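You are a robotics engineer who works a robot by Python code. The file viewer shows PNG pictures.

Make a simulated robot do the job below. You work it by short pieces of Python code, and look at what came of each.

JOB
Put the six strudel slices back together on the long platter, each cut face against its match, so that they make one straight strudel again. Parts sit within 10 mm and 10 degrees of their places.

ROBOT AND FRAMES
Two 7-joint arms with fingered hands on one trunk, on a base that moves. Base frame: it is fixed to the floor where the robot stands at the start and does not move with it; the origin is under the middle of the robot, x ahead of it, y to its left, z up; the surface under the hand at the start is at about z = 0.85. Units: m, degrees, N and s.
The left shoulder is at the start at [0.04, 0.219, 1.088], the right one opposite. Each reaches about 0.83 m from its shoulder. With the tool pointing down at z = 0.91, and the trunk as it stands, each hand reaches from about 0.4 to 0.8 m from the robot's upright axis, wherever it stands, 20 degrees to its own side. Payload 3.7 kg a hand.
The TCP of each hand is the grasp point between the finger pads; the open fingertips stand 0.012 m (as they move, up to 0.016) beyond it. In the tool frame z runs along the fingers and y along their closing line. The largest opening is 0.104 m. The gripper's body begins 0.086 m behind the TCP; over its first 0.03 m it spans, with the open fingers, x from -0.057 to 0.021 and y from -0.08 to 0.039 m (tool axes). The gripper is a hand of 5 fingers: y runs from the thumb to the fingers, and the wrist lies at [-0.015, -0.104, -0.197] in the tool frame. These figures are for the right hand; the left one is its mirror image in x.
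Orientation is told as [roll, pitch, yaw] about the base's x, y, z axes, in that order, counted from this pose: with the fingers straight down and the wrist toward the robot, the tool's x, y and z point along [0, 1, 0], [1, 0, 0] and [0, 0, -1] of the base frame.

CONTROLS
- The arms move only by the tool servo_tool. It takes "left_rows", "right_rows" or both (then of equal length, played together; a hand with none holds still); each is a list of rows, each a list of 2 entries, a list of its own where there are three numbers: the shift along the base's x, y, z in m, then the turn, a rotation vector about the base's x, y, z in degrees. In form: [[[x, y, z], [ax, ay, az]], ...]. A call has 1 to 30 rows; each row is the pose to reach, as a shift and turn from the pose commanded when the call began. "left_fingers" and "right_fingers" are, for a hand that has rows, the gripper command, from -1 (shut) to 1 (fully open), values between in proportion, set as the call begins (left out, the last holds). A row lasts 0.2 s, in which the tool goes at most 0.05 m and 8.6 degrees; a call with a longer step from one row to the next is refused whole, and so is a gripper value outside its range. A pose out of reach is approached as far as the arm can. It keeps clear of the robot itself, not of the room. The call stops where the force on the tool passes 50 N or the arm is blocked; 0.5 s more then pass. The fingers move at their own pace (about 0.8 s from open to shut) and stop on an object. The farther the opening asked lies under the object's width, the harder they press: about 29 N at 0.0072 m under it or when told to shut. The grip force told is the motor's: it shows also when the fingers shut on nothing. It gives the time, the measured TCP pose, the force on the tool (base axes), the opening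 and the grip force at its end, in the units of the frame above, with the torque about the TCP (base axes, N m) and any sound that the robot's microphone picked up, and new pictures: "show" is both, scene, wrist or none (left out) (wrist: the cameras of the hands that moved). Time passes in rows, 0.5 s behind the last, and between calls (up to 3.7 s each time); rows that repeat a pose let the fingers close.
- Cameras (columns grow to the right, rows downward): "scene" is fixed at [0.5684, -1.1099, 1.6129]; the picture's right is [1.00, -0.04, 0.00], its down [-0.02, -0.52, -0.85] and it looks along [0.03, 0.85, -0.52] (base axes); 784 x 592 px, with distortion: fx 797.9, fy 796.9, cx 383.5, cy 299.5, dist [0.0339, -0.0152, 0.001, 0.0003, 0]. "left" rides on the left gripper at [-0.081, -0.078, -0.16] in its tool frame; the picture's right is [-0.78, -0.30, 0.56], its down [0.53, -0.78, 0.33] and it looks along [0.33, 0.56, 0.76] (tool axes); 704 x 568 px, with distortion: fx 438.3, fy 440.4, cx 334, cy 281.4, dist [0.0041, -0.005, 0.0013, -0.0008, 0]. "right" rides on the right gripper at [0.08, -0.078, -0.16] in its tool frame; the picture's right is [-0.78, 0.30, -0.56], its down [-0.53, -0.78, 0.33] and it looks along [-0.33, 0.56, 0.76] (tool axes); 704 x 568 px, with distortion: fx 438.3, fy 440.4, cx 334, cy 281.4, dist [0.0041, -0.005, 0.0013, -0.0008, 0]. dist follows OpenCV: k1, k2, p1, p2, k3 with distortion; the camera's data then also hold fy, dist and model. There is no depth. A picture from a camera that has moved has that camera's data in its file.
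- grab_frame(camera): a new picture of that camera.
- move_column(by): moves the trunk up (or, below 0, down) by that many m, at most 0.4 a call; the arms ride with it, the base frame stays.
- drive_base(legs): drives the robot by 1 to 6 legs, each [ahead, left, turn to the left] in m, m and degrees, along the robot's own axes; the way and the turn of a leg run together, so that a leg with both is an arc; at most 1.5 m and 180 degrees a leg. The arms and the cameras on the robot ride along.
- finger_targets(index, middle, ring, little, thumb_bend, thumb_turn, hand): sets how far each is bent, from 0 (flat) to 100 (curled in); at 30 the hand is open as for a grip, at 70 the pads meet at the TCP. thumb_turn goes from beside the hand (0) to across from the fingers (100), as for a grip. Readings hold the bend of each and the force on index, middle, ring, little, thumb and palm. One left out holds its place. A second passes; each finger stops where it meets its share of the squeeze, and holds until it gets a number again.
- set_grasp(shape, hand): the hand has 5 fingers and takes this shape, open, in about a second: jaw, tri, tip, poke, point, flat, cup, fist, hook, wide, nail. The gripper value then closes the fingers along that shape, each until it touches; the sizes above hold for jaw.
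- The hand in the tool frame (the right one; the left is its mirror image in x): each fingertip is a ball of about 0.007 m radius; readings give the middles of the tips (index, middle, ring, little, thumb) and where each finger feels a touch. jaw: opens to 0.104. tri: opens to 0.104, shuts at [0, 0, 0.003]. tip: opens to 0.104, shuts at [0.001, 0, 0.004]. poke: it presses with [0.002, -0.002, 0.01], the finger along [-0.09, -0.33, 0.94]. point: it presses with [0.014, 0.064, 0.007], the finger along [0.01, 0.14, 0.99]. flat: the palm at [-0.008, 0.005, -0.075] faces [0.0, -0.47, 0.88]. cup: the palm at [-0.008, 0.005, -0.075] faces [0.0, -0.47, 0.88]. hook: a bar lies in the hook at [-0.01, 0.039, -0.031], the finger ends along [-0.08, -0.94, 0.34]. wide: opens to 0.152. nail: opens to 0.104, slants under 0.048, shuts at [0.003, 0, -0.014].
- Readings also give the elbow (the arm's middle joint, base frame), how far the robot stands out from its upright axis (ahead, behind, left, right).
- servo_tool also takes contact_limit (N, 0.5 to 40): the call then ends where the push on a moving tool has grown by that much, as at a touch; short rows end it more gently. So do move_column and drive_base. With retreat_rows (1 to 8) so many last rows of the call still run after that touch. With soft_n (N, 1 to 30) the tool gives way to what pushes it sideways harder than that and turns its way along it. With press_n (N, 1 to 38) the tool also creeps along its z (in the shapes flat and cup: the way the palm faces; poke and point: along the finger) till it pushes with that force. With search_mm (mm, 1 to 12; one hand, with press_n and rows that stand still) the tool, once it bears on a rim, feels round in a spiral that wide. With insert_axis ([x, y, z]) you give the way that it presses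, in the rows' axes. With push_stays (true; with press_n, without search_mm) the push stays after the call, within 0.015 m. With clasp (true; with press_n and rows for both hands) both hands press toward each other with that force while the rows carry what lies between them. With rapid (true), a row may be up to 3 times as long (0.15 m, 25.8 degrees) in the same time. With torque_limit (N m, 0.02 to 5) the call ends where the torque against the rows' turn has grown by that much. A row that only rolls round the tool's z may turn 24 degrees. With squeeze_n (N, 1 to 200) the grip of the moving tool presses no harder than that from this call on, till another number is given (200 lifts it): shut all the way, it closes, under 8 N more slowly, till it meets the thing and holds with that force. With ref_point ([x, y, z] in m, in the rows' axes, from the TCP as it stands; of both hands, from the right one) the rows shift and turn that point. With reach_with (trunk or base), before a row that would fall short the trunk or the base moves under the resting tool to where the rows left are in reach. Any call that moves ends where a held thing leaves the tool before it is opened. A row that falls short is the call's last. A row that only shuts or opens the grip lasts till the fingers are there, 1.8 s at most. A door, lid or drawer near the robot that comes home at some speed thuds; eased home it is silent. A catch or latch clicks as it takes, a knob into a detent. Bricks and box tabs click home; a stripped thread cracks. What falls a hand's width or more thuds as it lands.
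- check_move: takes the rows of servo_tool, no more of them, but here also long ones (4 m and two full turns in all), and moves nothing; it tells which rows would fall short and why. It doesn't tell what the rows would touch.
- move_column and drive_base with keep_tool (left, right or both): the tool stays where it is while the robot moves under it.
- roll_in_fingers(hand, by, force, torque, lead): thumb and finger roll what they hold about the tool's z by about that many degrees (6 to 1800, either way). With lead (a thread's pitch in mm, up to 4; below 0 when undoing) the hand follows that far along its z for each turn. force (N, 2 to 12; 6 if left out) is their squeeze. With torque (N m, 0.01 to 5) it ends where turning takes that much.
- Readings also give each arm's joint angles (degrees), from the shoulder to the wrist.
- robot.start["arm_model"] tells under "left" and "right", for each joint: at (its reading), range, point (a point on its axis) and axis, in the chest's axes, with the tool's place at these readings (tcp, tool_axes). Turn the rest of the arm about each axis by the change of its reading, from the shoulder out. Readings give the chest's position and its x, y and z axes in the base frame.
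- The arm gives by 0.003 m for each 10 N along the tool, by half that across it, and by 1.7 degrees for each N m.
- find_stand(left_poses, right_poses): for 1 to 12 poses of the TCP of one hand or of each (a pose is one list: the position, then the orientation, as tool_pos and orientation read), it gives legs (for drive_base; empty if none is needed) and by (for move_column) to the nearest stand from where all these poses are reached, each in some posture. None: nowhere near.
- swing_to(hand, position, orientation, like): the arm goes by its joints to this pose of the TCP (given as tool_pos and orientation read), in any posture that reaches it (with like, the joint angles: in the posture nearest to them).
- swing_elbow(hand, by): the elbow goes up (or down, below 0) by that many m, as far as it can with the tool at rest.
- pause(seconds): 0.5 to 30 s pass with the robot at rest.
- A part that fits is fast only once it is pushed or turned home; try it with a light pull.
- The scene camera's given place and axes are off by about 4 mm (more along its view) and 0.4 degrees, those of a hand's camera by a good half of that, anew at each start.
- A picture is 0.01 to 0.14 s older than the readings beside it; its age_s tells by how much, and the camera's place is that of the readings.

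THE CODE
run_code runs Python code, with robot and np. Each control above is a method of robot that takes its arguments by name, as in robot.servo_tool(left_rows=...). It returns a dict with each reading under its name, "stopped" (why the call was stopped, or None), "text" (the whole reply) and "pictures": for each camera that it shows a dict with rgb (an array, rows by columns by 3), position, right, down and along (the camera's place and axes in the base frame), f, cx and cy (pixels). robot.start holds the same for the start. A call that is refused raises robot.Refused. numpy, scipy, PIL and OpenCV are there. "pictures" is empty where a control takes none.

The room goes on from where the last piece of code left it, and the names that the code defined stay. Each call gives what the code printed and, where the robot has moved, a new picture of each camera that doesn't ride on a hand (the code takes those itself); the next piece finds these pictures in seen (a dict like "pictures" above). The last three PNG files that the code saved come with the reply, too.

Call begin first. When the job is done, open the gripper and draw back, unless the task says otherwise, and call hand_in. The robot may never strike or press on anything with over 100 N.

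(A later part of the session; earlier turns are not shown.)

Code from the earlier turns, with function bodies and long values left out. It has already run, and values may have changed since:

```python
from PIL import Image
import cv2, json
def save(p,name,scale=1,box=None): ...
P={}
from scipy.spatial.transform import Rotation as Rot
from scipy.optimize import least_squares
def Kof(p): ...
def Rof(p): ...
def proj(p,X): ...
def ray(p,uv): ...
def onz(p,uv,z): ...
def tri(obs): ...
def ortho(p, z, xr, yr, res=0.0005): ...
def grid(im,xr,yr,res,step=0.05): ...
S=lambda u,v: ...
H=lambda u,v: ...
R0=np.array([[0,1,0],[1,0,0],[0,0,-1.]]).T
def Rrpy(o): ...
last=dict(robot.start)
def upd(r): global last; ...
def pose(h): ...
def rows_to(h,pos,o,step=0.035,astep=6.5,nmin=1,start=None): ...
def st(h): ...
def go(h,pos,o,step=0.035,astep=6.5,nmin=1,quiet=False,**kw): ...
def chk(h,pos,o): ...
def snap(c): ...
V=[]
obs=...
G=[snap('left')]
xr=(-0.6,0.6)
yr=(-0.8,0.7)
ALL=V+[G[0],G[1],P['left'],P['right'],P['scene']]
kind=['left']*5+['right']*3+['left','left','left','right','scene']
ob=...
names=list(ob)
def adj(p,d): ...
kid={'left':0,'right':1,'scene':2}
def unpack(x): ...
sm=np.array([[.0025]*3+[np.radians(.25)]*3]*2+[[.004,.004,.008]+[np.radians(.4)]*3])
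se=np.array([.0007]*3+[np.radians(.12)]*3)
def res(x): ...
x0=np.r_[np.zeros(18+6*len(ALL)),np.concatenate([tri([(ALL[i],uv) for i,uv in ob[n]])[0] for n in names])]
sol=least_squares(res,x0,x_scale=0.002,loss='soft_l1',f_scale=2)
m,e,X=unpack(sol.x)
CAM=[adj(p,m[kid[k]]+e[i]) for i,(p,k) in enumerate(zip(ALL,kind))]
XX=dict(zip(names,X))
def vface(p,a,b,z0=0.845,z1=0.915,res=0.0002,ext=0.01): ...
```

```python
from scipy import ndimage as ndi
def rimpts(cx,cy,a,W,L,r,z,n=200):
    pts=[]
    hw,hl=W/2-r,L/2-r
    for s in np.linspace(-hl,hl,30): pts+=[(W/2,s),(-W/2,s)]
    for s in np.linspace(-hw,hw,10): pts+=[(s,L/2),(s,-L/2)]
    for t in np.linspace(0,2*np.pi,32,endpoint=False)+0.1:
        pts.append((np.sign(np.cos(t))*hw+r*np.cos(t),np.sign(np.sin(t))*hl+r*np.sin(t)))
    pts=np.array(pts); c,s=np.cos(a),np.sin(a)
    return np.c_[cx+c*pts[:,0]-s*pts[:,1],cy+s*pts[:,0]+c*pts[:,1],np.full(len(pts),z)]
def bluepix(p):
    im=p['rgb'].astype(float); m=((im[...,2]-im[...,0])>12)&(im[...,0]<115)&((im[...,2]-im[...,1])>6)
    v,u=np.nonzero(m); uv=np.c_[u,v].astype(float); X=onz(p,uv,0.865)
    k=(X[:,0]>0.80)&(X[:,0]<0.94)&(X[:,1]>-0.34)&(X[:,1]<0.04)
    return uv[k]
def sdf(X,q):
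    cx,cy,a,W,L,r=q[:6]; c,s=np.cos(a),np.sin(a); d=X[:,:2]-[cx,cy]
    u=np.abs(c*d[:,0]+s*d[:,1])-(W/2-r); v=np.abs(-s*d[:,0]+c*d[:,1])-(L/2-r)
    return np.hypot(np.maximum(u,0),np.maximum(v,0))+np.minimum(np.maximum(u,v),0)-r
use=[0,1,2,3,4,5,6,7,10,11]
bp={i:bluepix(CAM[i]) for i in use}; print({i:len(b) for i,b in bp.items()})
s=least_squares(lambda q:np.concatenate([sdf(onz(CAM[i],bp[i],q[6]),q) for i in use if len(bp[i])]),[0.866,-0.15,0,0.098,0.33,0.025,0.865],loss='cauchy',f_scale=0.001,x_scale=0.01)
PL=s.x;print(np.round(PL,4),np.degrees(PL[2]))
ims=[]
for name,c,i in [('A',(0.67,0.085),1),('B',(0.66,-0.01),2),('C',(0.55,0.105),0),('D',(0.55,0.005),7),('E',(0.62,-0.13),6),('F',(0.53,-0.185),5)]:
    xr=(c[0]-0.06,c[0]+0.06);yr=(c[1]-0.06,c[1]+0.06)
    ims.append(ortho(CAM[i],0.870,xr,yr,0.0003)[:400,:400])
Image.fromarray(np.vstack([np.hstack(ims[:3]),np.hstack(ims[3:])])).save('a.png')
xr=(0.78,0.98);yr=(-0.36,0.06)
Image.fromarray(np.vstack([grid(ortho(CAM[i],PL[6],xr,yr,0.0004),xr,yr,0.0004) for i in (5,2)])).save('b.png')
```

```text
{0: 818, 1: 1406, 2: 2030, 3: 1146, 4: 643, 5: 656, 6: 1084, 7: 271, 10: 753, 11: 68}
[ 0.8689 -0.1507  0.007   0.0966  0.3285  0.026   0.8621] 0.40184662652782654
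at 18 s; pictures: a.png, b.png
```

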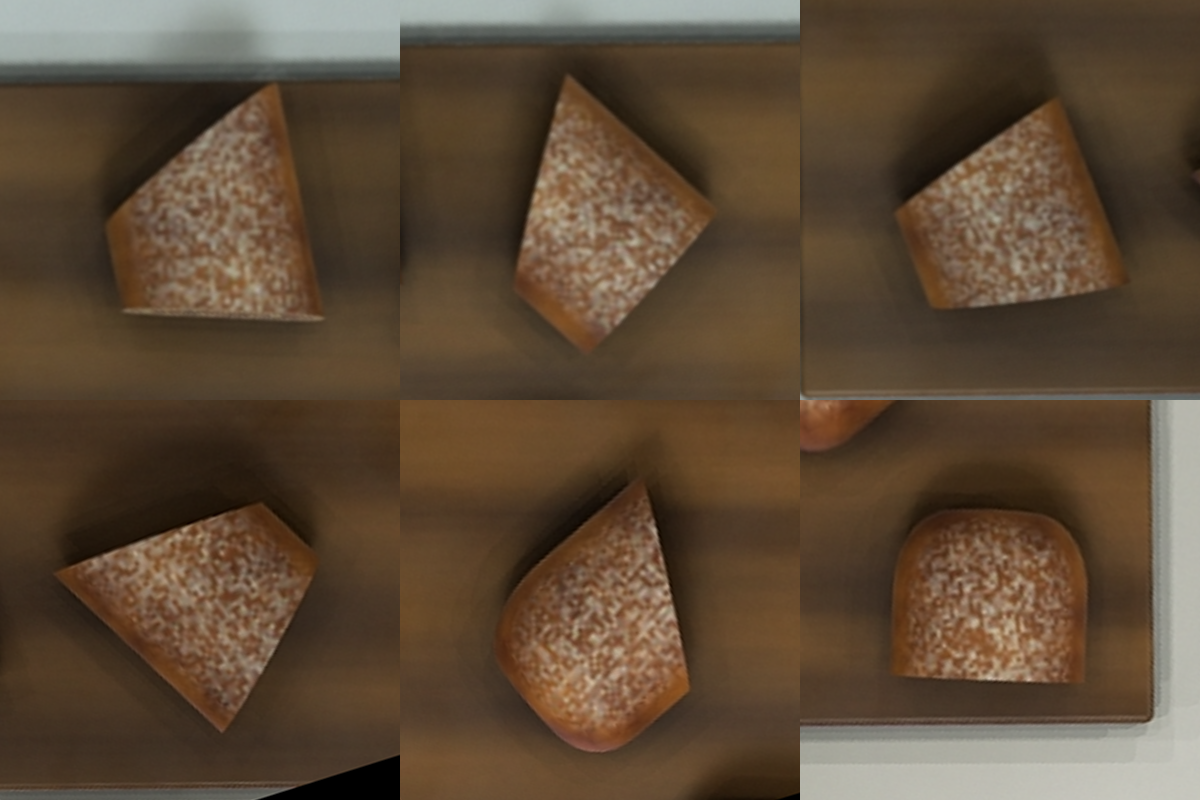

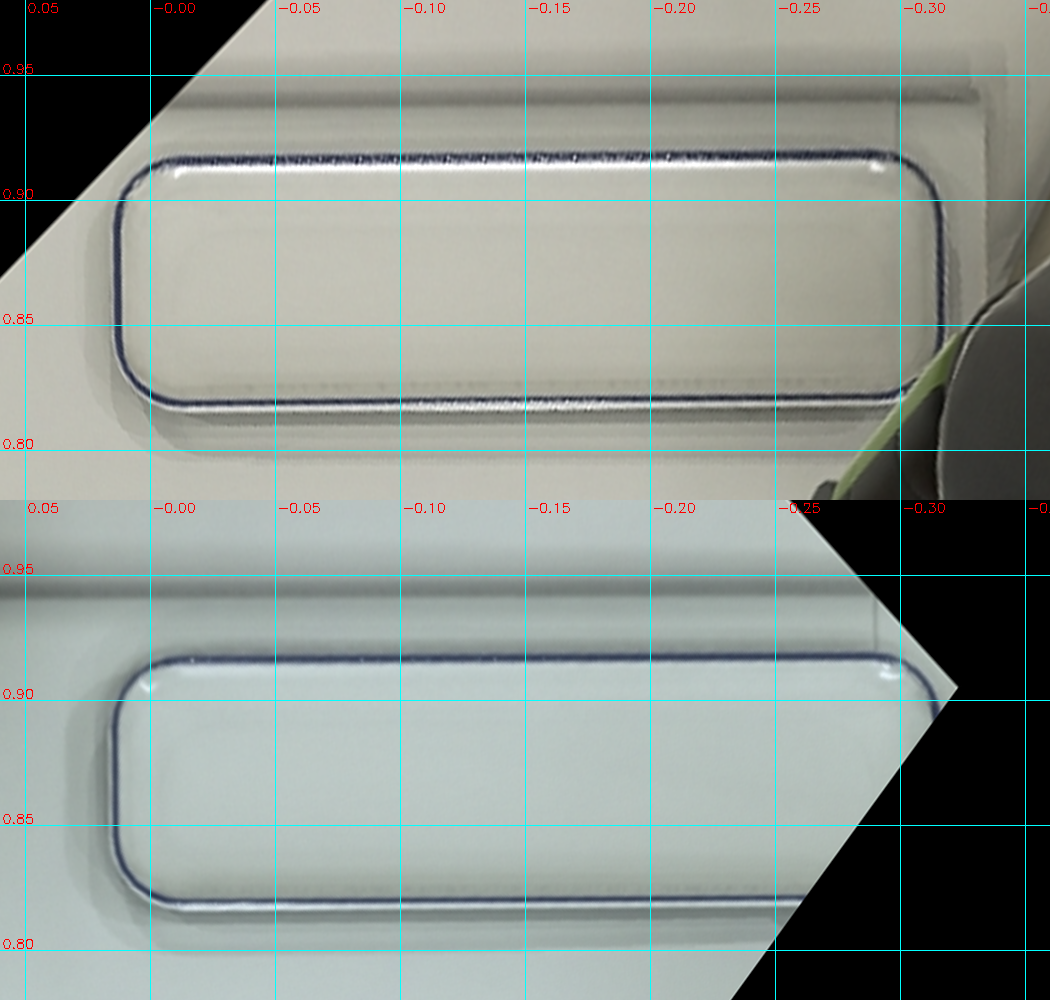

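```python
cen={'A':(0.67,0.085),'B':(0.66,-0.01),'C':(0.55,0.105),'D':(0.55,0.005),'E':(0.62,-0.13),'F':(0.53,-0.185)}
off={'A':(0,0),'B':(400,0),'C':(800,0),'D':(0,400),'E':(400,400),'F':(800,400)}
def px(n,u,v): return np.array([cen[n][0]+0.06-(v-off[n][1])*0.0003,cen[n][1]+0.06-(u-off[n][0])*0.0003])
# corners: entry face (2), exit face (2), paired side by side
cor={'A':[(276,83),(106,222),(324,319),(122,310)],
     'B':[(716,212),(586,354),(567,73),(515,288)],
     'C':[(1129,281),(932,310),(1057,97),(895,212)],
     'D':[(223,733),(319,556),(53,574),(262,502)]}
SL={}
for n,c in cor.items():
    p=[px(n,*q) for q in c]
    t=(p[2]-p[0])+(p[3]-p[1]); t/=np.linalg.norm(t); nn=np.array([-t[1],t[0]])
    ctr=np.mean(p,0); L=((p[2]+p[3])/2-(p[0]+p[1])/2)@t
    ang=lambda a,b:np.degrees(np.arctan(((a-b)@t)/((a-b)@nn)))
    SL[n]=dict(c=ctr,h=np.degrees(np.arctan2(t[1],t[0])),L=L,a0=ang(p[0],p[1]),a1=ang(p[2],p[3]),W=abs((p[0]-p[1])@nn+(p[2]-p[3])@nn)/2)
# end pieces
p=[px('F',892,675),px('F',1084,683)]; d=p[0]-p[1]; d/=np.linalg.norm(d); t=np.array([-d[1],d[0]]); m_=(p[0]+p[1])/2
L=(m_-px('F',992,508))@t; SL['F']=dict(c=m_-t*L/2,h=np.degrees(np.arctan2(t[1],t[0])),L=L,a0=None,a1=0,W=np.linalg.norm(p[0]-p[1]))
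p=[px('E',645,478),px('E',690,688)]; m_=(p[0]+p[1])/2; hE=132.5; t=np.array([np.cos(np.radians(hE)),np.sin(np.radians(hE))]); nn=np.array([-t[1],t[0]])
L=(px('E',535,705)-m_)@t; SL['E']=dict(c=m_+t*L/2,h=hE,L=L,a0=np.degrees(np.arctan(((p[0]-p[1])@t)/((p[0]-p[1])@nn))),a1=None,W=abs((p[0]-p[1])@nn))
order='FBACDE'
for n in order: print(n,{k:(np.round(v,4) if v is not None else None) for k,v in SL[n].items()})
print(sum(SL[n]['L'] for n in order))
AM=robot.start['arm_model']
def fk(h,q):
    m=AM[h]; R=np.eye(3); t=np.zeros(3); pts=[];axs=[]
    for i in range(7):
        a=np.array(m['axis'][i]);a/=np.linalg.norm(a);p=np.array(m['point'][i])
        pts.append(R@p+t);axs.append(R@a)
        Ri=Rot.from_rotvec(a*np.radians(q[i]-m['at'][i])).as_matrix()
        t=R@(p-Ri@p)+t; R=R@Ri
    return R@np.array(m['tcp'])+t,R@np.array(m['tool_axes']).T,np.array(pts),np.array(axs)
p,R,pts,_=fk('right',last['right_joint angles']);print(p+last['chest position'],last['right_tool_pos'])
rng=np.random.default_rng(0)
def ik(h,pos,o,base,zc=1.088,q0=None,margin=3):
    Rb=Rot.from_euler('z',base[2],degrees=True).as_matrix()
    pt=Rb.T@(np.array(pos)-[base[0],base[1],zc]); Rt=Rb.T@Rrpy(o).as_matrix()@R0
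    lo,hi=np.array(AM[h]['range']).T; lo=lo+margin;hi=hi-margin
    q=np.clip(np.array(q0 if q0 is not None else [94,30,-62,70,-108,85,-135.],float),lo,hi)
    for it in range(80):
        p,R,pts,ax=fk(h,q); e=np.r_[pt-p,0.2*Rot.from_matrix(Rt@R.T).as_rotvec()]
        if np.linalg.norm(e)<3e-4: break
        J=np.vstack([np.cross(ax,p-pts).T,0.2*ax.T]); act=np.ones(7,bool)
        for _ in range(3):
            Ja=J*act; dq=np.degrees(Ja.T@np.linalg.solve(Ja@Ja.T+1e-4*np.eye(6),e))
            bad=((q<=lo+1e-6)&(dq<0))|((q>=hi-1e-6)&(dq>0))
            if not bad.any(): break
            act&=~bad
        dq*=min(1,15/np.abs(dq).max()); q=np.clip(q+dq,lo,hi)
    return np.linalg.norm(e),q,(Rb@pts.T).T+[base[0],base[1],zc]
import time
t0=time.time()
for base in [(0.075,-0.05,30),(0.075,-0.075,45),(0.075,0,45)]:
    print(base)
    for y in (-0.27,-0.15,-0.03):
        print('  place',y,[round(ik('right',[0.869,y,0.866],[0,pt,0],base)[0],3) for pt in (0,-10)])
    for n in order:
        yaw=SL[n]['h']-90; yaw=(yaw+180)%360-180
        e,q,pts=ik('right',[*SL[n]['c'],0.87],[0,0,yaw],base)
        print('  ',n,round(yaw),round(e,3),np.round(q),np.round(pts[3],2))
print(time.time()-t0)
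```

```text
F {'c': array([ 0.5319, -0.1825]), 'h': np.float64(177.6141), 'L': np.float64(0.0513), 'a0': None, 'a1': np.int64(0), 'W': np.float64(0.0576)}
B {'c': array([ 0.6505, -0.0088]), 'h': np.float64(47.0214), 'L': np.float64(0.0451), 'a0': np.float64(-0.5048), 'a1': np.float64(-29.3822), 'W': np.float64(0.0578)}
A {'c': array([0.66  , 0.0829]), 'h': np.float64(-168.8262), 'L': np.float64(0.0495), 'a0': np.float64(-28.0972), 'a1': np.float64(13.7249), 'W': np.float64(0.0585)}
C {'c': array([0.5425, 0.104 ]), 'h': np.float64(21.1328), 'L': np.float64(0.0453), 'a0': np.float64(12.7585), 'a1': np.float64(-14.2373), 'W': np.float64(0.058)}
D {'c': array([0.5526, 0.0007]), 'h': np.float64(46.8224), 'L': np.float64(0.0467), 'a0': np.float64(-14.7034), 'a1': np.float64(27.8137), 'W': np.float64(0.0585)}
E {'c': array([ 0.6068, -0.1303]), 'h': np.float64(132.5), 'L': np.float64(0.054), 'a0': np.float64(30.4052), 'a1': None, 'W': np.float64(0.0556)}
0.2920266145106076
[ 0.61858415 -0.05020622  1.04234424] [0.6207, -0.0507, 1.0397]
(0.075, -0.05, 30)
  place -0.27 [np.float64(0.0), np.float64(0.0)]
  place -0.15 [np.float64(0.0), np.float64(0.0)]
  place -0.03 [np.float64(0.0), np.float64(0.0)]
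   F 88 0.0 [ -19.  143.  -30.  122. -147.  -33. -129.] [ 0.4  -0.34  1.32]
   B -43 0.0 [  88.   37.  -91.   95. -121.  112.  -54.] [ 0.53 -0.24  1.08]
   A 101 0.084 [ 120.   37. -144.  102.  -99.   11. -169.] [ 0.51 -0.26  1.21]
   C -69 0.0 [  99.    9. -108.   78.  -87.  112.  -15.] [ 0.5  -0.09  1.13]
   D -43 0.0 [  98.   33. -104.  112. -105.  111.  -31.] [ 0.53 -0.22  1.12]
   E 42 0.0 [  61.   86.  -65.  124. -111.   55. -149.] [ 0.41 -0.47  1.08]
(0.075, -0.075, 45)
  place -0.27 [np.float64(0.0), np.float64(0.0)]
  place -0.15 [np.float64(0.0), np.float64(0.0)]
  place -0.03 [np.float64(0.0), np.float64(0.0)]
   F 88 0.0 [  -4.  143.  -56.  129. -142.  -33. -139.] [ 0.42 -0.33  1.33]
   B -43 0.0 [  93.   55.  -98.  106. -115.  112.  -45.] [ 0.57 -0.24  1.1 ]
   A 101 0.076 [ 125.   58. -144.  108. -102.   24. -169.] [ 0.55 -0.28  1.18]
   C -69 0.0 [ 102.   25. -111.   89.  -83.  111.   -6.] [ 0.55 -0.08  1.14]
   D -43 0.0 [ 103.   48. -110.  121. -101.  111.  -22.] [ 0.57 -0.2   1.13]
   E 42 0.0 [  61.  109.  -73.  132. -112.   45. -142.] [ 0.42 -0.47  1.14]
(0.075, 0, 45)
  place -0.27 [np.float64(0.0), np.float64(0.0)]
  place -0.15 [np.float64(0.0), np.float64(0.0)]
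  place -0.03 [np.float64(0.0), np.float64(0.0)]
   F 88 0.0 [   5.  141.  -72.  123. -154.  -41. -138.] [ 0.4  -0.29  1.32]
   B -43 0.0 [  89.   69.  -93.  116. -119.  112.  -50.] [ 0.55 -0.24  1.09]
   A 101 0.09 [ 129.   70. -144.  116. -108.   34. -169.] [ 0.54 -0.26  1.15]
   C -69 0.0 [ 104.   38. -113.  106.  -84.  111.   -2.] [ 0.56 -0.08  1.15]
   D -43 0.0 [ 108.   62. -116.  132. -105.  111.  -25.] [ 0.56 -0.21  1.13]
   E 42 0.0 [  64.  123.  -80.  130.  -98.   35. -163.] [ 0.36 -0.42  1.16]
0.48548102378845215
at 18 s; pictures: none, as the robot has not moved
```

```python
go('left',[0.50,0.25,1.08],[0,0,0])
def fing(h,g,n=4,**kw):
    r=upd(robot.servo_tool(**{h+'_rows':[[[0,0,0],[0,0,0]]]*n,h+'_fingers':g},**kw)); return r
def tips(h): print('  gap',last[h+'_finger_gap'],'bend',last[h+'_bend'],'tips',np.round(np.array(last[h+'_fingertips'])*1000).astype(int).tolist())
for sh in ['tri','tip']:
    upd(robot.set_grasp(shape=sh,hand='left')); print(sh); tips('left')
    for g in (0.5,0.3,0.1):
        fing('left',g); tips('left')
    save(snap('left'),sh+'.png')
print(last['text'])
```

```text
left pos [0.4996, 0.2502, 1.0793] o [0.0, 0.0, 0.3] F [-0.4, 0.6, 0.3] gap 0.1037 gf 0.1 ff [0.1, 0.0, 0.1, 0.0, 0.0, 0.0] 
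   q [101.6, 54.1, -67.5, 105.1, -104.1, 95.1, -132.4] elb [0.2351, 0.4657, 1.131] stopped None t 20.2
tri
  gap 0.102 bend [31.0, 30.0, 93.0, 92.0, 30.0, 97.0] tips [[-8, 58, 3], [9, 59, 4], [25, -7, -52], [35, -9, -55], [0, -59, 2]]
  gap 0.0761 bend [40.0, 40.0, 95.0, 96.0, 41.0, 99.0] tips [[-8, 45, 4], [9, 46, 4], [24, -7, -55], [36, -8, -62], [0, -47, 3]]
  gap 0.0665 bend [44.0, 44.0, 95.0, 96.0, 44.0, 99.0] tips [[-8, 40, 4], [8, 41, 4], [25, -7, -57], [36, -8, -62], [-1, -42, 2]]
  gap 0.0559 bend [48.0, 48.0, 95.0, 96.0, 50.0, 100.0] tips [[-8, 35, 4], [9, 37, 3], [25, -7, -57], [37, -8, -62], [1, -36, 3]]
tip
  gap 0.0986 bend [30.0, 91.0, 95.0, 96.0, 33.0, 97.0] tips [[0, 58, 3], [8, -4, -43], [25, -7, -57], [37, -8, -62], [1, -59, 2]]
  gap 0.0764 bend [40.0, 93.0, 95.0, 96.0, 41.0, 99.0] tips [[0, 47, 4], [9, -3, -46], [25, -7, -57], [37, -8, -62], [0, -47, 2]]
  gap 0.0697 bend [44.0, 93.0, 95.0, 96.0, 42.0, 100.0] tips [[0, 41, 4], [9, -4, -48], [25, -7, -57], [37, -8, -62], [0, -42, 3]]
  gap 0.058 bend [48.0, 93.0, 95.0, 96.0, 47.0, 100.0] tips [[0, 34, 4], [9, -4, -48], [25, -7, -55], [36, -8, -61], [0, -36, 3]]
time: 30.1
left_tool_pos: [0.5005, 0.2509, 1.0781]
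left_orientation: [-0.1, -0.2, 0.4]
left_wrist_force: [-0.3, 1.2, 0.7]
left_mean force: [-0.15, 0.01, 0.02]
left_wrist_torque: [0.03, 0.01, -0.03]
left_finger_gap: 0.058
left_gripper_force: 0.1
left_shape: tip
left_bend: [48.0, 93.0, 95.0, 96.0, 47.0, 100.0]
left_finger forces: [0.1, 0.0, 0.1, 0.0, 0.1, 0.0]
left_fingertips: [[-0.0003, 0.0344, 0.0036], [0.0089, -0.0038, -0.0478], [0.0249, -0.0068, -0.0548], [0.0356, -0.0077, -0.0614], [0.0003, -0.0359, 0.0034]]
left_joint angles: [101.6, 54.2, -67.5, 105.0, -104.1, 95.0, -132.5]
left_elbow: [0.238, 0.4689, 1.1328]
right_tool_pos: [0.6208, -0.0507, 1.0397]
right_orientation: [12.3, 8.1, 0.0]
right_wrist_force: [-0.8, -0.5, 0.1]
right_mean force: [0.01, 0.2, -0.25]
right_wrist_torque: [-0.02, 0.01, -0.02]
right_finger_gap: 0.1039
right_gripper_force: 0.1
right_shape: jaw
right_bend: [30.0, 30.0, 30.0, 30.0, 30.0, 97.0]
right_finger forces: [0.1, 0.0, 0.0, 0.1, 0.0, 0.1]
right_fingertips: [[0.006, 0.0578, 0.0018], [-0.0108, 0.0591, 0.0037], [-0.0276, 0.0589, 0.0002], [-0.0432, 0.057, -0.0195], [0.0, -0.0592, 0.0023]]
right_joint angles: [95.2, 16.7, -66.1, 65.0, -110.8, 87.3, -130.2]
right_elbow: [0.3442, -0.2922, 1.1252]
left joints allow a turn about the tool's z of: [30.0, -120.0]
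trunk travel left (down, up): [-0.325, 0.146]
robot x, y, heading: [0.0016, 0.0005, 0.2]
stands out: [0.7, 0.387, 0.541, 0.37]
chest position: [0.0024, 0.0014, 1.0842]
chest axes: [[1.0, 0.0, -0.0025], [0.0, 1.0, -0.001], [0.0025, 0.001, 1.0]]
at 30 s; pictures: scene, tri.png, tip.png
```

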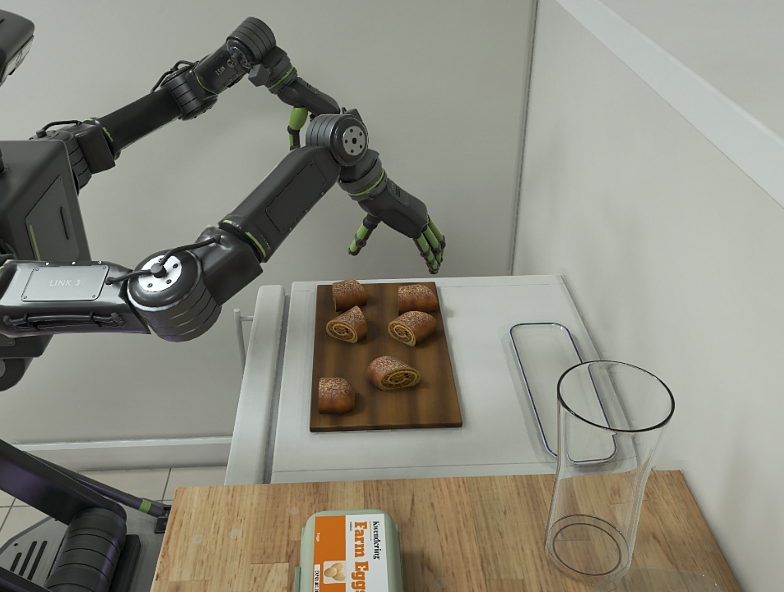

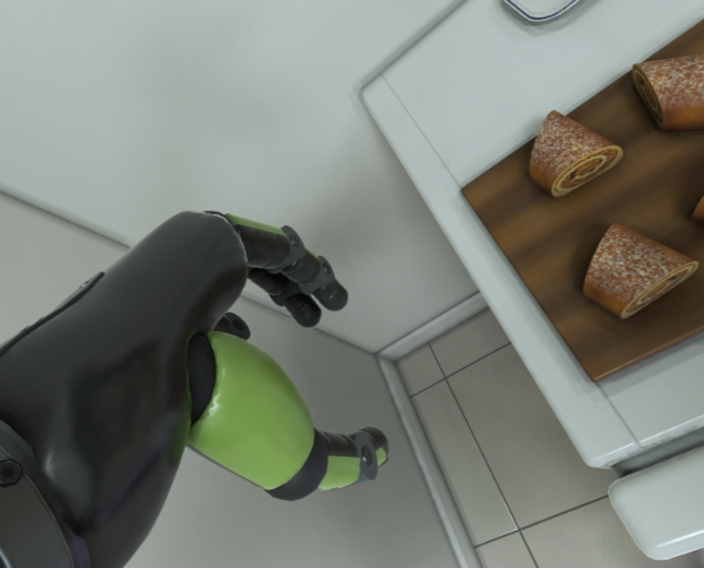

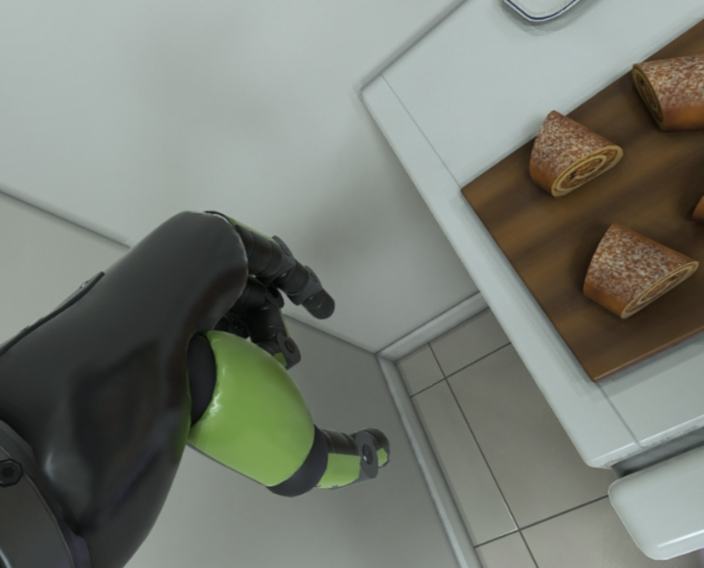

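```python
upd(robot.set_grasp(shape='tri',hand='left'))
upd(robot.set_grasp(shape='tri',hand='right'))
go('right',[0.655,-0.195,0.98],[0,0,0],right_fingers=0.15)
go('right',[0.655,-0.195,0.89],[0,0,0],step=0.02); tips('right')
r=go('right',[0.655,-0.195,0.858],[0,0,0],step=0.002,contact_limit=2); tips('right')
print(r['text'][:300])
T=snap('right'); save(T,'a.png',1.5); save(snap('scene'),'b.png',3,(280,200,680,490))
go('right',[0.655,-0.195,0.96],[0,0,0],step=0.02)
```

```text
right pos [0.654, -0.1958, 0.9797] o [0.2, 0.0, 0.0] F [0.3, -0.4, 0.1] gap 0.0592 gf 0.2 ff [0.0, 0.0, 0.1, 0.1, 0.1, 0.0] 
   q [89.9, 32.5, -71.5, 72.7, -118.6, 78.0, -141.8] elb [0.316, -0.3751, 1.093] stopped None t 33.7
right pos [0.6564, -0.1958, 0.8885] o [-0.2, -0.1, 0.1] F [0.5, 0.2, 0.8] gap 0.0595 gf 0.1 ff [0.0, 0.0, 0.0, 0.1, 0.0, 0.0] 
   q [81.6, 33.7, -75.0, 75.0, -123.9, 69.8, -137.8] elb [0.3115, -0.3758, 1.0494] stopped None t 35.1
  gap 0.0595 bend [47.0, 47.0, 95.0, 96.0, 47.0, 100.0] tips [[8, 37, 3], [-9, 37, 5], [-25, -7, -54], [-37, -8, -61], [1, -38, 3]]
right pos [0.6542, -0.1945, 0.8732] o [-0.2, -0.2, 0.1] F [0.6, -0.7, 0.7] gap 0.0595 gf 0.1 ff [0.1, 0.8, 0.1, 0.0, 0.0, 0.1] 
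   q [80.2, 34.0, -75.6, 75.5, -125.0, 68.3, -136.8] elb [0.3123, -0.3812, 1.042] stopped stopped in row 11 (right hand): the force on the tool changed by as much as was asked; the commanded pose now lies on the row's line, as far along as the tool got t 37.8
  gap 0.0595 bend [47.0, 47.0, 95.0, 96.0, 47.0, 100.0] tips [[8, 37, 3], [-9, 37, 5], [-25, -7, -54], [-37, -8, -61], [1, -38, 3]]
time: 37.8
left_tool_pos: [0.4995, 0.2518, 1.0789]
left_orientation: [-0.1, -0.1, 0.4]
left_wrist_force: [0.7, 0.7, -0.3]
left_wrist_torque: [0.01, -0.01, -0.01]
left_finger_gap: 0.0984
left_gripper_force: 0.1
left_shape: tri
left_bend: [30.0, 30.0, 95.0, 96.0, 34.0, 98.0]
left_finger forces: [0.0, 
right pos [0.6545, -0.1955, 0.9605] o [0.2, -0.1, 0.1] F [0.1, -0.2, -0.7] gap 0.0595 gf 0.1 ff [0.0, 0.0, 0.1, 0.1, 0.0, 0.0] 
   q [88.6, 33.0, -72.9, 73.6, -119.1, 76.1, -140.7] elb [0.3148, -0.3748, 1.0837] stopped None t 39.3
at 39 s; pictures: scene, a.png, b.png
```

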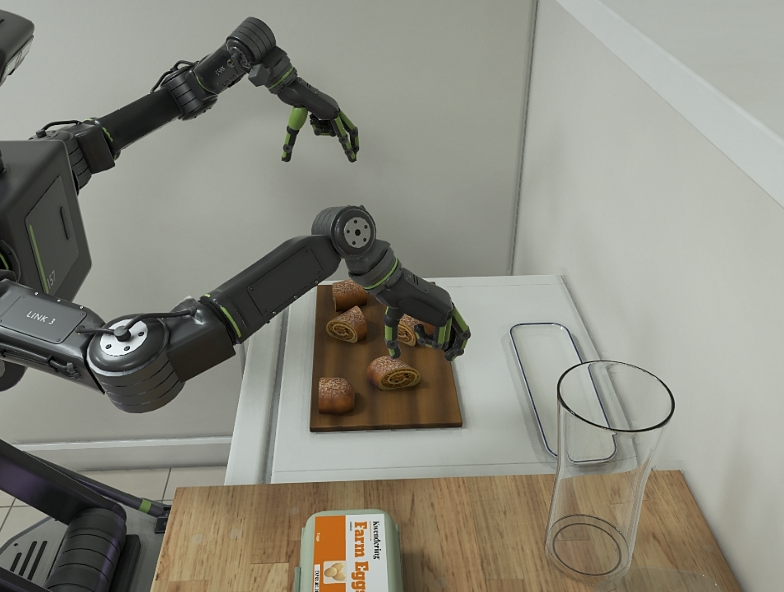

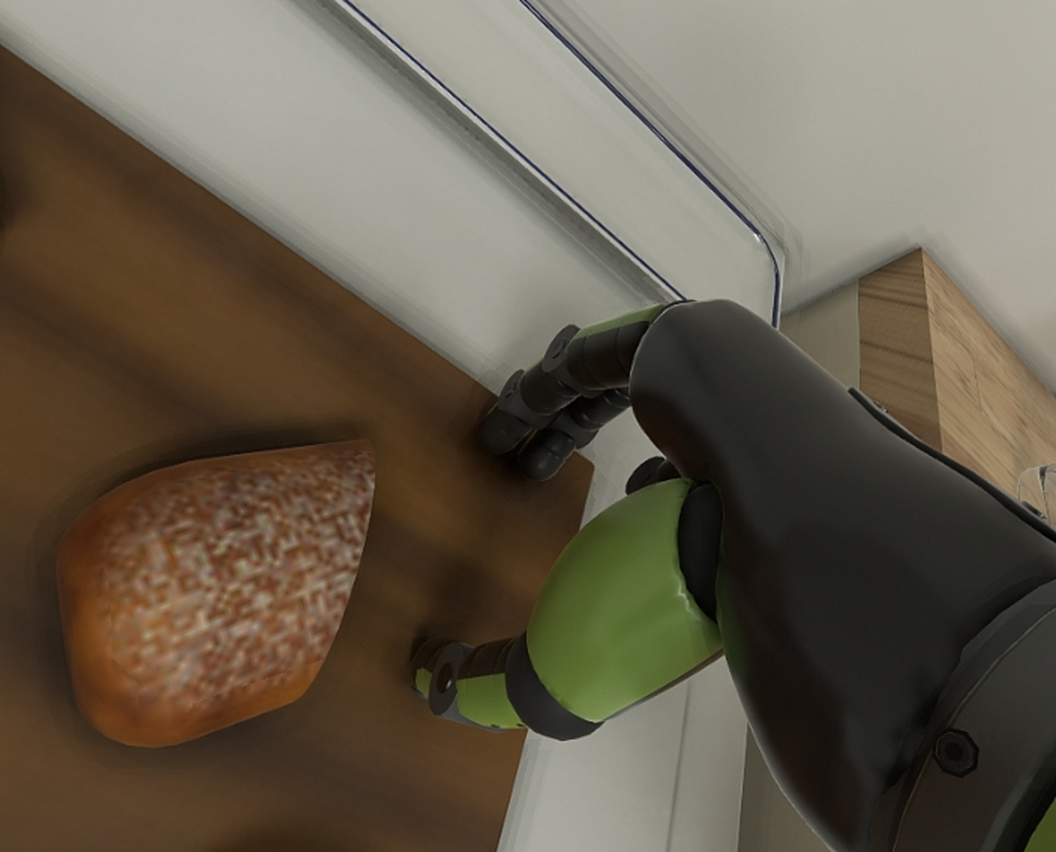

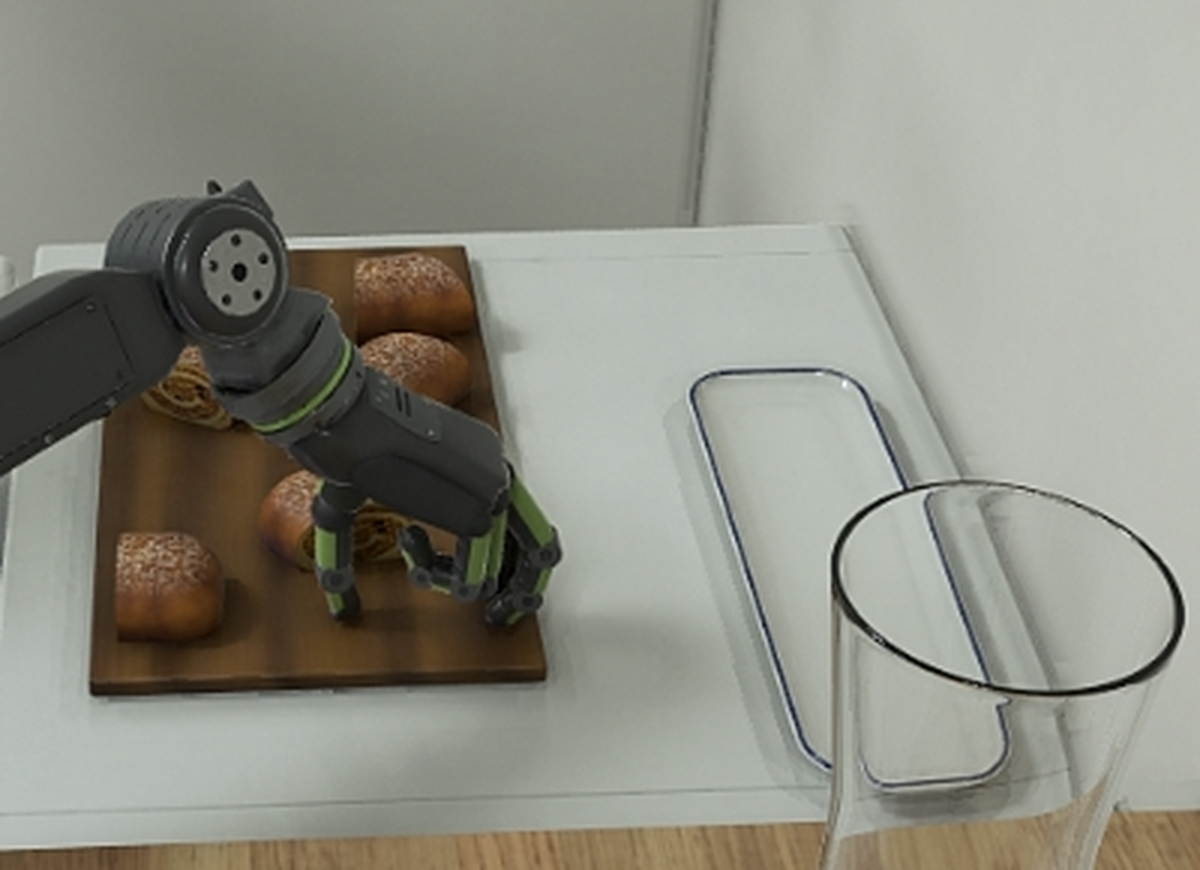

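```python
ALL.append(T);kind.append('right')
ob['K2']+=[(13,H(594,460))]
def res(x):
    m,e,X=unpack(x)
    cams=[adj(p,m[kid[k]]+e[i]) for i,(p,k) in enumerate(zip(ALL,kind))]
    r=[(m/sm).ravel(),(e/se).ravel()]
    for j,n in enumerate(names):
        for i,uv in ob[n]: r.append((proj(cams[i],X[j])[0]-uv)/0.7)
    z=[X[names.index(k),2] for k in('K1','K2','K3','K4')]
    r.append((np.array(z)-np.mean(z))/0.0003); r.append([(np.mean(z)-0.8598)/0.0007])
    return np.concatenate(r)
se=np.array([.001]*3+[np.radians(.15)]*3)
x0=np.r_[np.zeros(18+6*len(ALL)),np.concatenate([XX[n] for n in names])]
sol=least_squares(res,x0,x_scale=0.002,loss='soft_l1',f_scale=2)
m,e,X=unpack(sol.x)
print(sol.cost,len(sol.fun)); print(np.round(m[:,:3]*1000,1),np.round(np.degrees(m[:,3:]),2))
for n,x in zip(names,X): print(n,np.round(x,4),np.round((x-XX[n])*1000,1))
CAM=[adj(p,m[kid[k]]+e[i]) for i,(p,k) in enumerate(zip(ALL,kind))]
MOUNT={k:m[i].copy() for k,i in kid.items()}; MOUNT['scene']=m[2]+e[12]
XX2=dict(zip(names,X))
s=least_squares(lambda q:np.concatenate([sdf(onz(CAM[i],bp[i],q[6]),q) for i in use if len(bp[i])]),PL,loss='cauchy',f_scale=0.001,x_scale=0.01)
PL=s.x;print(np.round(PL,4),np.degrees(PL[2]))
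def ony(p,uv,y):
    d=ray(p,uv); t=(y-p['position'][1])/d[:,1]; return p['position']+d*t[:,None]
S2=lambda u,v:(280+(u+.5)/3-.5,200+(v+.5)/3-.5)
print('little knuckle',ony(CAM[12],S2(470,600),-0.238),'ring',ony(CAM[12],S2(492,598),-0.222),'thumb tip',ony(CAM[12],S2(345,608),-0.194),'mid tip',ony(CAM[12],S2(500,615),-0.204))
def cam(c): return adj(snap(c),MOUNT[c])
tp=np.array([0.6542,-0.1945,0.8732])+np.array(last['right_fingertips'])@R0.T
im=Image.fromarray(T['rgb']).resize((1056,852)); from PIL import ImageDraw
d=ImageDraw.Draw(im)
for u,v in proj(adj(T,MOUNT['right']),tp): u=(u+.5)*1.5-.5;v=(v+.5)*1.5-.5; d.ellipse([u-3,v-3,u+3,v+3],outline='red'); d.ellipse([u-22,v-22,u+22,v+22],outline='red')
im.crop((350,300,750,780)).resize((800,960)).save('a.png')
```

```text
49.2466513766342 257
[[-0.7 -2.9 -6.8]
 [-0.6  0.4 -2.4]
 [ 0.8  0.2  5.1]] [[ 0.14  0.1  -0.15]
 [-0.17 -0.03  0.01]
 [ 0.17  0.12 -0.12]]
A1 [0.7027 0.0627 0.8814] [-0.6 -0.5  4. ]
A2 [0.6332 0.0484 0.8777] [-0.3 -0.4  4. ]
B1 [ 6.942e-01 -6.000e-04  8.851e-01] [-0.8 -0.2  4.3]
B2 [ 0.655  -0.0441  0.8837] [-0.6  0.1  4.2]
B3 [ 0.6141 -0.0069  0.8724] [-0.3 -0.1  4.2]
C2 [0.5257 0.0667 0.8777] [ 0.2 -0.3  3.9]
D1 [0.5583 0.0474 0.8795] [ 0.  -0.3  3.9]
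D4 [ 0.5113 -0.0019  0.8765] [ 0.2 -0.   3.9]
E1 [ 0.6553 -0.1425  0.8829] [-0.3  0.2  2.9]
E2 [ 0.5931 -0.1573  0.8736] [-0.1  0.3  2.4]
K1 [0.7081 0.1676 0.8593] [-0.5 -1.   4.3]
K2 [ 0.7108 -0.2296  0.8594] [-0.9  0.8  4.2]
K3 [0.49   0.1656 0.8592] [ 0.5 -0.6  4.3]
K4 [ 0.4938 -0.231   0.8593] [-0.1  0.8  4.3]
seam [0.9506 0.168  0.8499] [-1.9 -1.4  4.7]
W [ 0.9589 -0.3876  0.9094] [-2.1  1.1  3.7]
[ 0.8667 -0.15    0.0048  0.096   0.3261  0.0258  0.8667] 0.2748702317907642
little knuckle [[ 0.6719771 -0.238      0.9080367]] ring [[ 0.68423822 -0.222       0.89597006]] thumb tip [[ 0.61630092 -0.194       0.86940674]] mid tip [[ 0.69083349 -0.204       0.87082752]]
at 39 s; pictures: a.png
```

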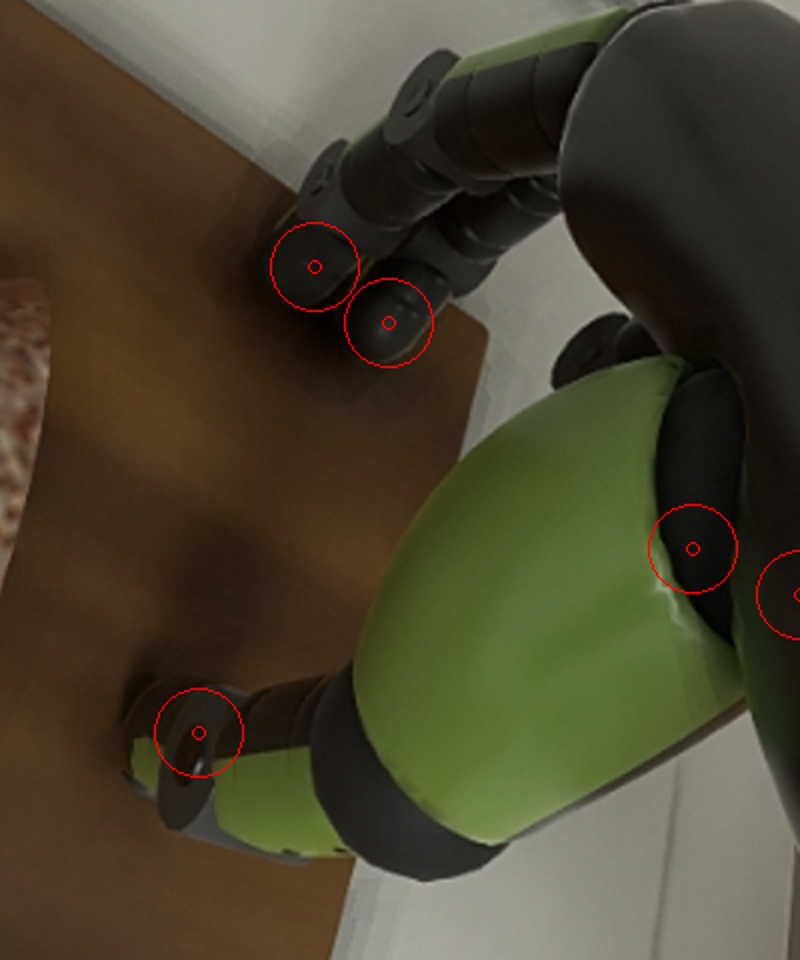

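```python
SL['E']['h']=134.5
def pickyaw(n): return (SL[n]['h']-90+180)%360-180
qN=[90,35,-75,75,-120,75,-138.]; qF=[90,35,-75,75,60,-75,42.]
for base in [(0.075,0.0,30),(0.075,-0.05,30),(0.075,-0.03,38)]:
    print(base)
    for nm,q0 in (('N',qN),('F',qF)):
        for y in (-0.27,-0.03):
            e,q,pts=ik('right',[0.867,y,0.872],[0,0,0],base,q0=q0); print('  ',nm,'place',y,round(e,3),np.round(q),np.round(pts[3],2))
        for n in order:
            # continuation from the place pose
            e,q,pts=ik('right',[0.867,-0.15,0.95],[0,0,0],base,q0=q0)
            for s in np.linspace(0,1,12)[1:]:
                e,q,pts=ik('right',np.array([0.867,-0.15,0.95])*(1-s)+s*np.array([*SL[n]['c'],0.877]),[0,0,pickyaw(n)*s],base,q0=q)
            print('  ',nm,n,round(pickyaw(n)),round(e,3),np.round(q),np.round(pts[3],2))
```

```text
(0.075, 0.0, 30)
   N place -0.27 0.0 [  77.   68.  -73.   56. -109.   56. -159.] [ 0.48 -0.35  1.06]
   N place -0.03 0.0 [  82.   43.  -77.   55. -125.   66. -134.] [ 0.53 -0.22  1.06]
   N F 88 0.0 [ -12.  140.  -39.  119. -156.  -38. -127.] [ 0.38 -0.32  1.32]
   N B -43 0.0 [  88.   46.  -90.  103. -122.  112.  -56.] [ 0.53 -0.24  1.08]
   N A 101 0.09 [ 123.   45. -144.  107. -103.   16. -169.] [ 0.5  -0.25  1.2 ]
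   N C -69 0.0 [ 101.   18. -108.   91.  -87.  112.  -12.] [ 0.52 -0.09  1.14]
   N D -43 0.0 [  99.   42. -104.  120. -107.  112.  -32.] [ 0.53 -0.22  1.12]
   N E 44 0.0 [  73.   95.  -77.  123. -101.   50. -163.] [ 0.37 -0.45  1.1 ]
   F place -0.27 0.0 [ 77.  68. -73.  56.  71. -56.  21.] [ 0.48 -0.35  1.06]
   F place -0.03 0.0 [ 82.  43. -77.  55.  55. -66.  46.] [ 0.53 -0.22  1.06]
   F F 88 0.0 [ 73. 106. -80. 119. 121. -58. -55.] [ 0.32 -0.47  1.11]
   F B -43 0.0 [  88.   46.  -90.  103.   58. -112.  124.] [ 0.53 -0.24  1.08]
   F A 101 0.0 [ 75.  47. -68.  77. 104. -72. -47.] [ 0.52 -0.25  1.04]
   F C -69 0.0 [ 101.   18. -108.   91.   93. -112.  168.] [ 0.52 -0.09  1.14]
   F D -43 0.0 [  99.   42. -104.  120.   73. -112.  148.] [ 0.53 -0.22  1.12]
   F E 44 0.0 [ 73.  95. -77. 123.  79. -50.  17.] [ 0.37 -0.45  1.1 ]
(0.075, -0.05, 30)
   N place -0.27 0.0 [  78.   65.  -74.   59. -114.   58. -151.] [ 0.49 -0.39  1.06]
   N place -0.03 0.0 [  83.   35.  -77.   48. -126.   66. -132.] [ 0.53 -0.23  1.06]
   N F 88 0.0 [ -17.  142.  -30.  122. -151.  -32. -125.] [ 0.39 -0.35  1.32]
   N B -43 0.0 [  89.   37.  -91.   95. -120.  112.  -54.] [ 0.53 -0.24  1.08]
   N A 101 0.086 [ 121.   37. -144.  102.  -98.   12. -169.] [ 0.51 -0.26  1.21]
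   N C -69 0.0 [ 100.    9. -108.   78.  -86.  112.  -16.] [ 0.5  -0.09  1.14]
   N D -43 0.0 [  98.   33. -103.  112. -105.  112.  -32.] [ 0.53 -0.22  1.12]
   N E 44 0.0 [  74.   87.  -76.  123. -108.   55. -153.] [ 0.41 -0.47  1.08]
   F place -0.27 0.0 [ 78.  65. -74.  60.  66. -58.  29.] [ 0.49 -0.39  1.06]
   F place -0.03 0.0 [ 83.  35. -77.  48.  54. -66.  48.] [ 0.53 -0.23  1.06]
   F F 88 0.0 [ 71.  99. -76. 122. 115. -55. -44.] [ 0.35 -0.51  1.1 ]
   F B -43 0.0 [  89.   37.  -91.   95.   60. -112.  126.] [ 0.53 -0.24  1.08]
   F A 101 0.0 [ 76.  39. -69.  71. 101. -71. -45.] [ 0.53 -0.26  1.04]
   F C -69 0.0 [ 100.    9. -108.   78.   94. -112.  164.] [ 0.5  -0.09  1.14]
   F D -43 0.0 [  98.   33. -103.  112.   75. -112.  148.] [ 0.53 -0.22  1.12]
   F E 44 0.0 [ 74.  87. -76. 123.  72. -55.  27.] [ 0.41 -0.47  1.08]
(0.075, -0.03, 38)
   N place -0.27 0.0 [  75.   81.  -76.   66. -109.   55. -152.] [ 0.48 -0.38  1.08]
   N place -0.03 0.0 [  80.   53.  -77.   63. -126.   68. -128.] [ 0.55 -0.25  1.06]
   N F 88 0.0 [  -7.  142.  -51.  124. -149.  -37. -134.] [ 0.4  -0.32  1.33]
   N B -43 0.0 [  92.   53.  -95.  106. -118.  112.  -50.] [ 0.55 -0.24  1.09]
   N A 101 0.084 [ 125.   53. -144.  109. -103.   22. -169.] [ 0.53 -0.27  1.19]
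   N C -69 0.0 [ 102.   24. -109.   92.  -84.  112.   -8.] [ 0.54 -0.09  1.14]
   N D -43 0.0 [ 102.   47. -107.  122. -104.  112.  -27.] [ 0.55 -0.21  1.13]
   N E 44 0.0 [  75.  104.  -81.  128. -104.   48. -157.] [ 0.39 -0.46  1.11]
   F place -0.27 0.0 [ 75.  81. -76.  66.  71. -55.  28.] [ 0.48 -0.38  1.08]
   F place -0.03 0.0 [ 80.  53. -77.  63.  54. -68.  52.] [ 0.55 -0.25  1.06]
   F F 88 0.0 [ 80. 116. -87. 124. 119. -57. -52.] [ 0.33 -0.48  1.11]
   F B -43 0.0 [  92.   53.  -95.  106.   62. -112.  130.] [ 0.55 -0.24  1.09]
   F A 101 0.0 [ 75.  57. -71.  83. 105. -67. -42.] [ 0.54 -0.27  1.05]
   F C -69 0.0 [ 114.   17. -127.   92.  108.  -98.  169.] [ 0.51 -0.07  1.2 ]
   F D -43 0.0 [ 102.   47. -107.  122.   76. -112.  153.] [ 0.55 -0.21  1.13]
   F E 44 0.0 [ 75. 105. -81. 128.  76. -48.  23.] [ 0.39 -0.46  1.11]
at 39 s; pictures: none, as the robot has not moved
```

```python
go('right',[0.62,-0.18,1.06],[0,0,0])
q=np.array(last['right_joint angles']); q2=q+[0,0,0,0,180,0,180]; q2[5]=-q[5]
print(q,q2)
for s in np.linspace(0,1,9):
    p,R,pts,_=fk('right',q*(1-s)+q2*s); print(np.round(p+last['chest position'],3))
```

```text
right pos [0.6203, -0.1782, 1.0597] o [-0.3, 0.2, -0.1] F [-0.7, -0.2, -0.7] gap 0.0595 gf 0.0 ff [0.1, 0.1, 0.0, 0.0, 0.1, 0.0] 
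   q [98.8, 31.7, -70.5, 75.9, -114.0, 88.0, -139.6] elb [0.3129, -0.37, 1.1346] stopped None t 40.6
[  98.8   31.7  -70.5   75.9 -114.    88.  -139.6] [ 98.8  31.7 -70.5  75.9  66.  -88.   40.4]
[ 0.618 -0.177  1.063]
[ 0.61  -0.053  1.113]
[0.597 0.013 1.219]
[ 0.611 -0.002  1.329]
[ 0.66  -0.073  1.382]
[ 0.715 -0.152  1.35 ]
[ 0.737 -0.198  1.254]
[ 0.703 -0.2    1.143]
[ 0.618 -0.177  1.063]
at 41 s; pictures: scene
```

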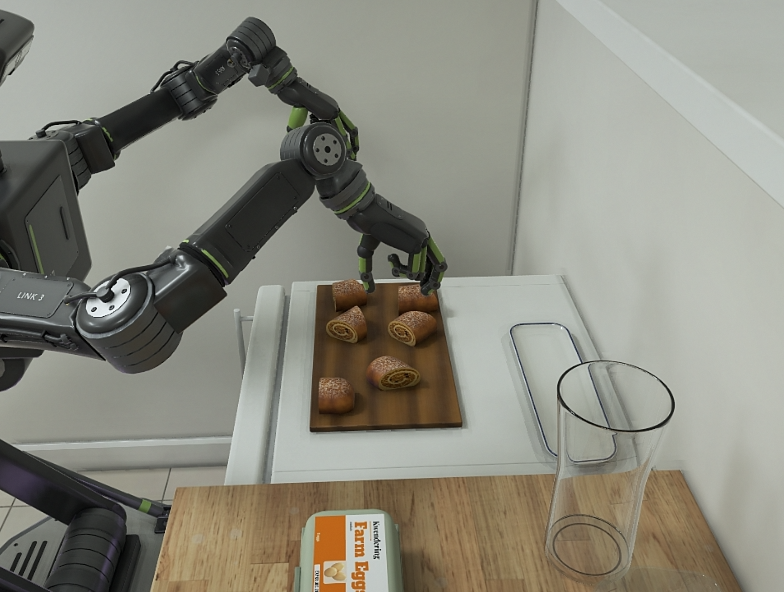

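```python
def swing_q(h,qq):
    p,R,_,_=fk(h,qq); Rc=np.array(last['chest axes']).T
    pos=Rc@p+last['chest position']; o=Rot.from_matrix(Rc@R@R0.T).as_euler('xyz',degrees=True)
    r=upd(robot.swing_to(hand=h,position=[float(x) for x in pos],orientation=[float(x) for x in o],like=[float(x) for x in qq])); st(h); return r
for s in (0.33,0.66,1.0):
    try: swing_q('right',q*(1-s)+q2*s)
    except robot.Refused as ex: print('refused',ex); break
```

```text
right pos [0.6009, 0.0115, 1.2928] o [116.4, 31.2, 16.0] F [-0.1, 0.1, 1.2] gap 0.0595 gf 0.0 ff [0.1, 0.0, 0.0, 0.0, 0.1, 0.1] 
   q [98.2, 31.7, -69.3, 77.0, -57.7, 29.9, -77.5] elb [0.3158, -0.3706, 1.1326] stopped None t 42.5
right pos [0.726, -0.1708, 1.3278] o [-109.8, -7.9, 69.0] F [-1.0, 0.3, -0.8] gap 0.0595 gf 0.0 ff [0.0, 0.0, 0.0, 0.0, 0.0, 0.1] 
   q [100.8, 32.2, -73.3, 76.2, 4.4, -28.2, -18.0] elb [0.3124, -0.3701, 1.1442] stopped None t 44.5
right pos [0.6186, -0.1785, 1.0633] o [-0.3, 0.4, -0.1] F [-0.1, -1.1, -0.1] gap 0.0595 gf 0.1 ff [0.1, 0.1, 0.0, 0.1, 0.0, 0.0] 
   q [97.3, 31.1, -67.3, 76.0, 64.1, -90.0, 39.7] elb [0.3146, -0.3695, 1.1298] stopped None t 46.5
at 47 s; pictures: scene
```

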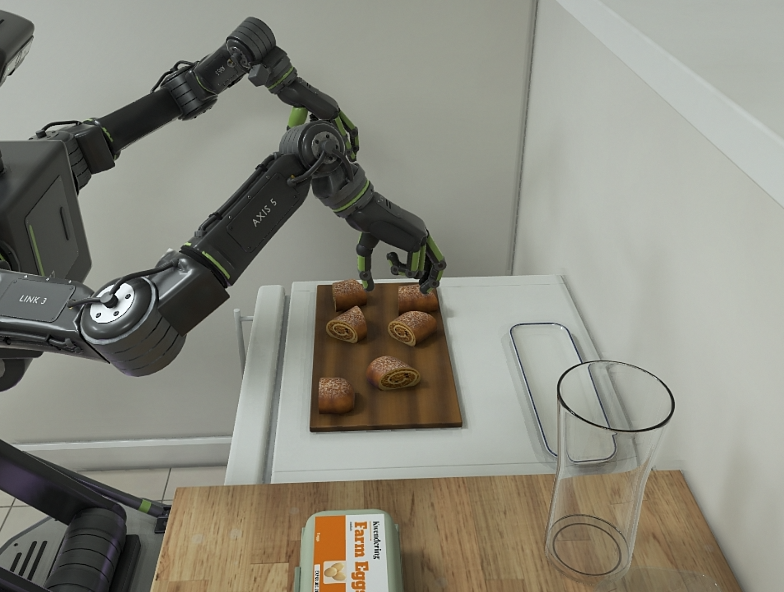

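```python
go('left',[0.58,0.14,1.10],[0,0,0])
r=upd(robot.drive_base(legs=[[0,0,30]])); print(r['stopped'],r['robot x, y, heading'])
x,y,hd=r['robot x, y, heading']; dx,dy=0.072-x,-0.015-y; c,s_=np.cos(np.radians(hd)),np.sin(np.radians(hd))
r=upd(robot.drive_base(legs=[[float(c*dx+s_*dy),float(-s_*dx+c*dy),0]])); print(r['text'])
```

```text
left pos [0.5822, 0.1404, 1.0998] o [0.1, 0.0, 0.0] F [0.2, 0.5, -0.1] gap 0.0984 gf 0.0 ff [0.0, 0.0, 0.0, 0.1, 0.0, 0.0] 
   q [104.7, 29.8, -71.7, 81.6, -110.2, 93.5, -132.0] elb [0.3127, 0.3611, 1.1629] stopped None t 48.4
None [-0.002, 0.0017, 30.5]
time: 52.1
left_tool_pos: [0.5053, 0.395, 1.0998]
left_orientation: [0.1, 0.0, 30.3]
left_wrist_force: [0.0, -0.4, 0.3]
left_wrist_torque: [0.02, -0.04, 0.0]
left_finger_gap: 0.0984
left_gripper_force: 0.1
left_shape: tri
left_bend: [30.0, 30.0, 95.0, 96.0, 34.0, 98.0]
left_finger forces: [0.0, 0.1, 0.1, 0.1, 0.0, 0.0]
left_fingertips: [[-0.008, 0.059, 0.0027], [0.0093, 0.0591, 0.0038], [0.0249, -0.0068, -0.0548], [0.0356, -0.0077, -0.0614], [-0.0003, -0.0596, 0.0014]]
left_joint angles: [104.7, 29.9, -71.7, 82.0, -110.1, 93.7, -131.8]
left_elbow: [0.1622, 0.452, 1.1633]
right_tool_pos: [0.6988, 0.1388, 1.0634]
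right_orientation: [-0.4, 0.2, 30.3]
right_wrist_force: [-0.9, 0.5, 0.0]
right_wrist_torque: [0.0, 0.02, -0.01]
right_finger_gap: 0.0595
right_gripper_force: 0.1
right_shape: tri
right_bend: [47.0, 47.0, 95.0, 96.0, 47.0, 100.0]
right_finger forces: [0.0, 0.1, 0.1, 0.0, 0.0, 0.0]
right_fingertips: [[0.0083, 0.037, 0.0032], [-0.0089, 0.0374, 0.0051], [-0.0249, -0.0074, -0.0544], [-0.0371, -0.0082, -0.0607], [0.0008, -0.0376, 0.003]]
right_joint angles: [97.3, 31.3, -67.2, 76.5, 64.0, -90.1, 39.8]
right_elbow: [0.5327, -0.1751, 1.1275]
trunk travel left (down, up): [-0.322, 0.149]
robot x, y, heading: [0.0724, -0.0159, 30.4]
stands out: [0.688, 0.387, 0.436, 0.446]
chest position: [0.0755, -0.0168, 1.084]
chest axes: [[0.8635, 0.5043, -0.0032], [-0.5043, 0.8635, 0.0005], [0.003, 0.0012, 1.0]]
at 52 s; pictures: scene
```

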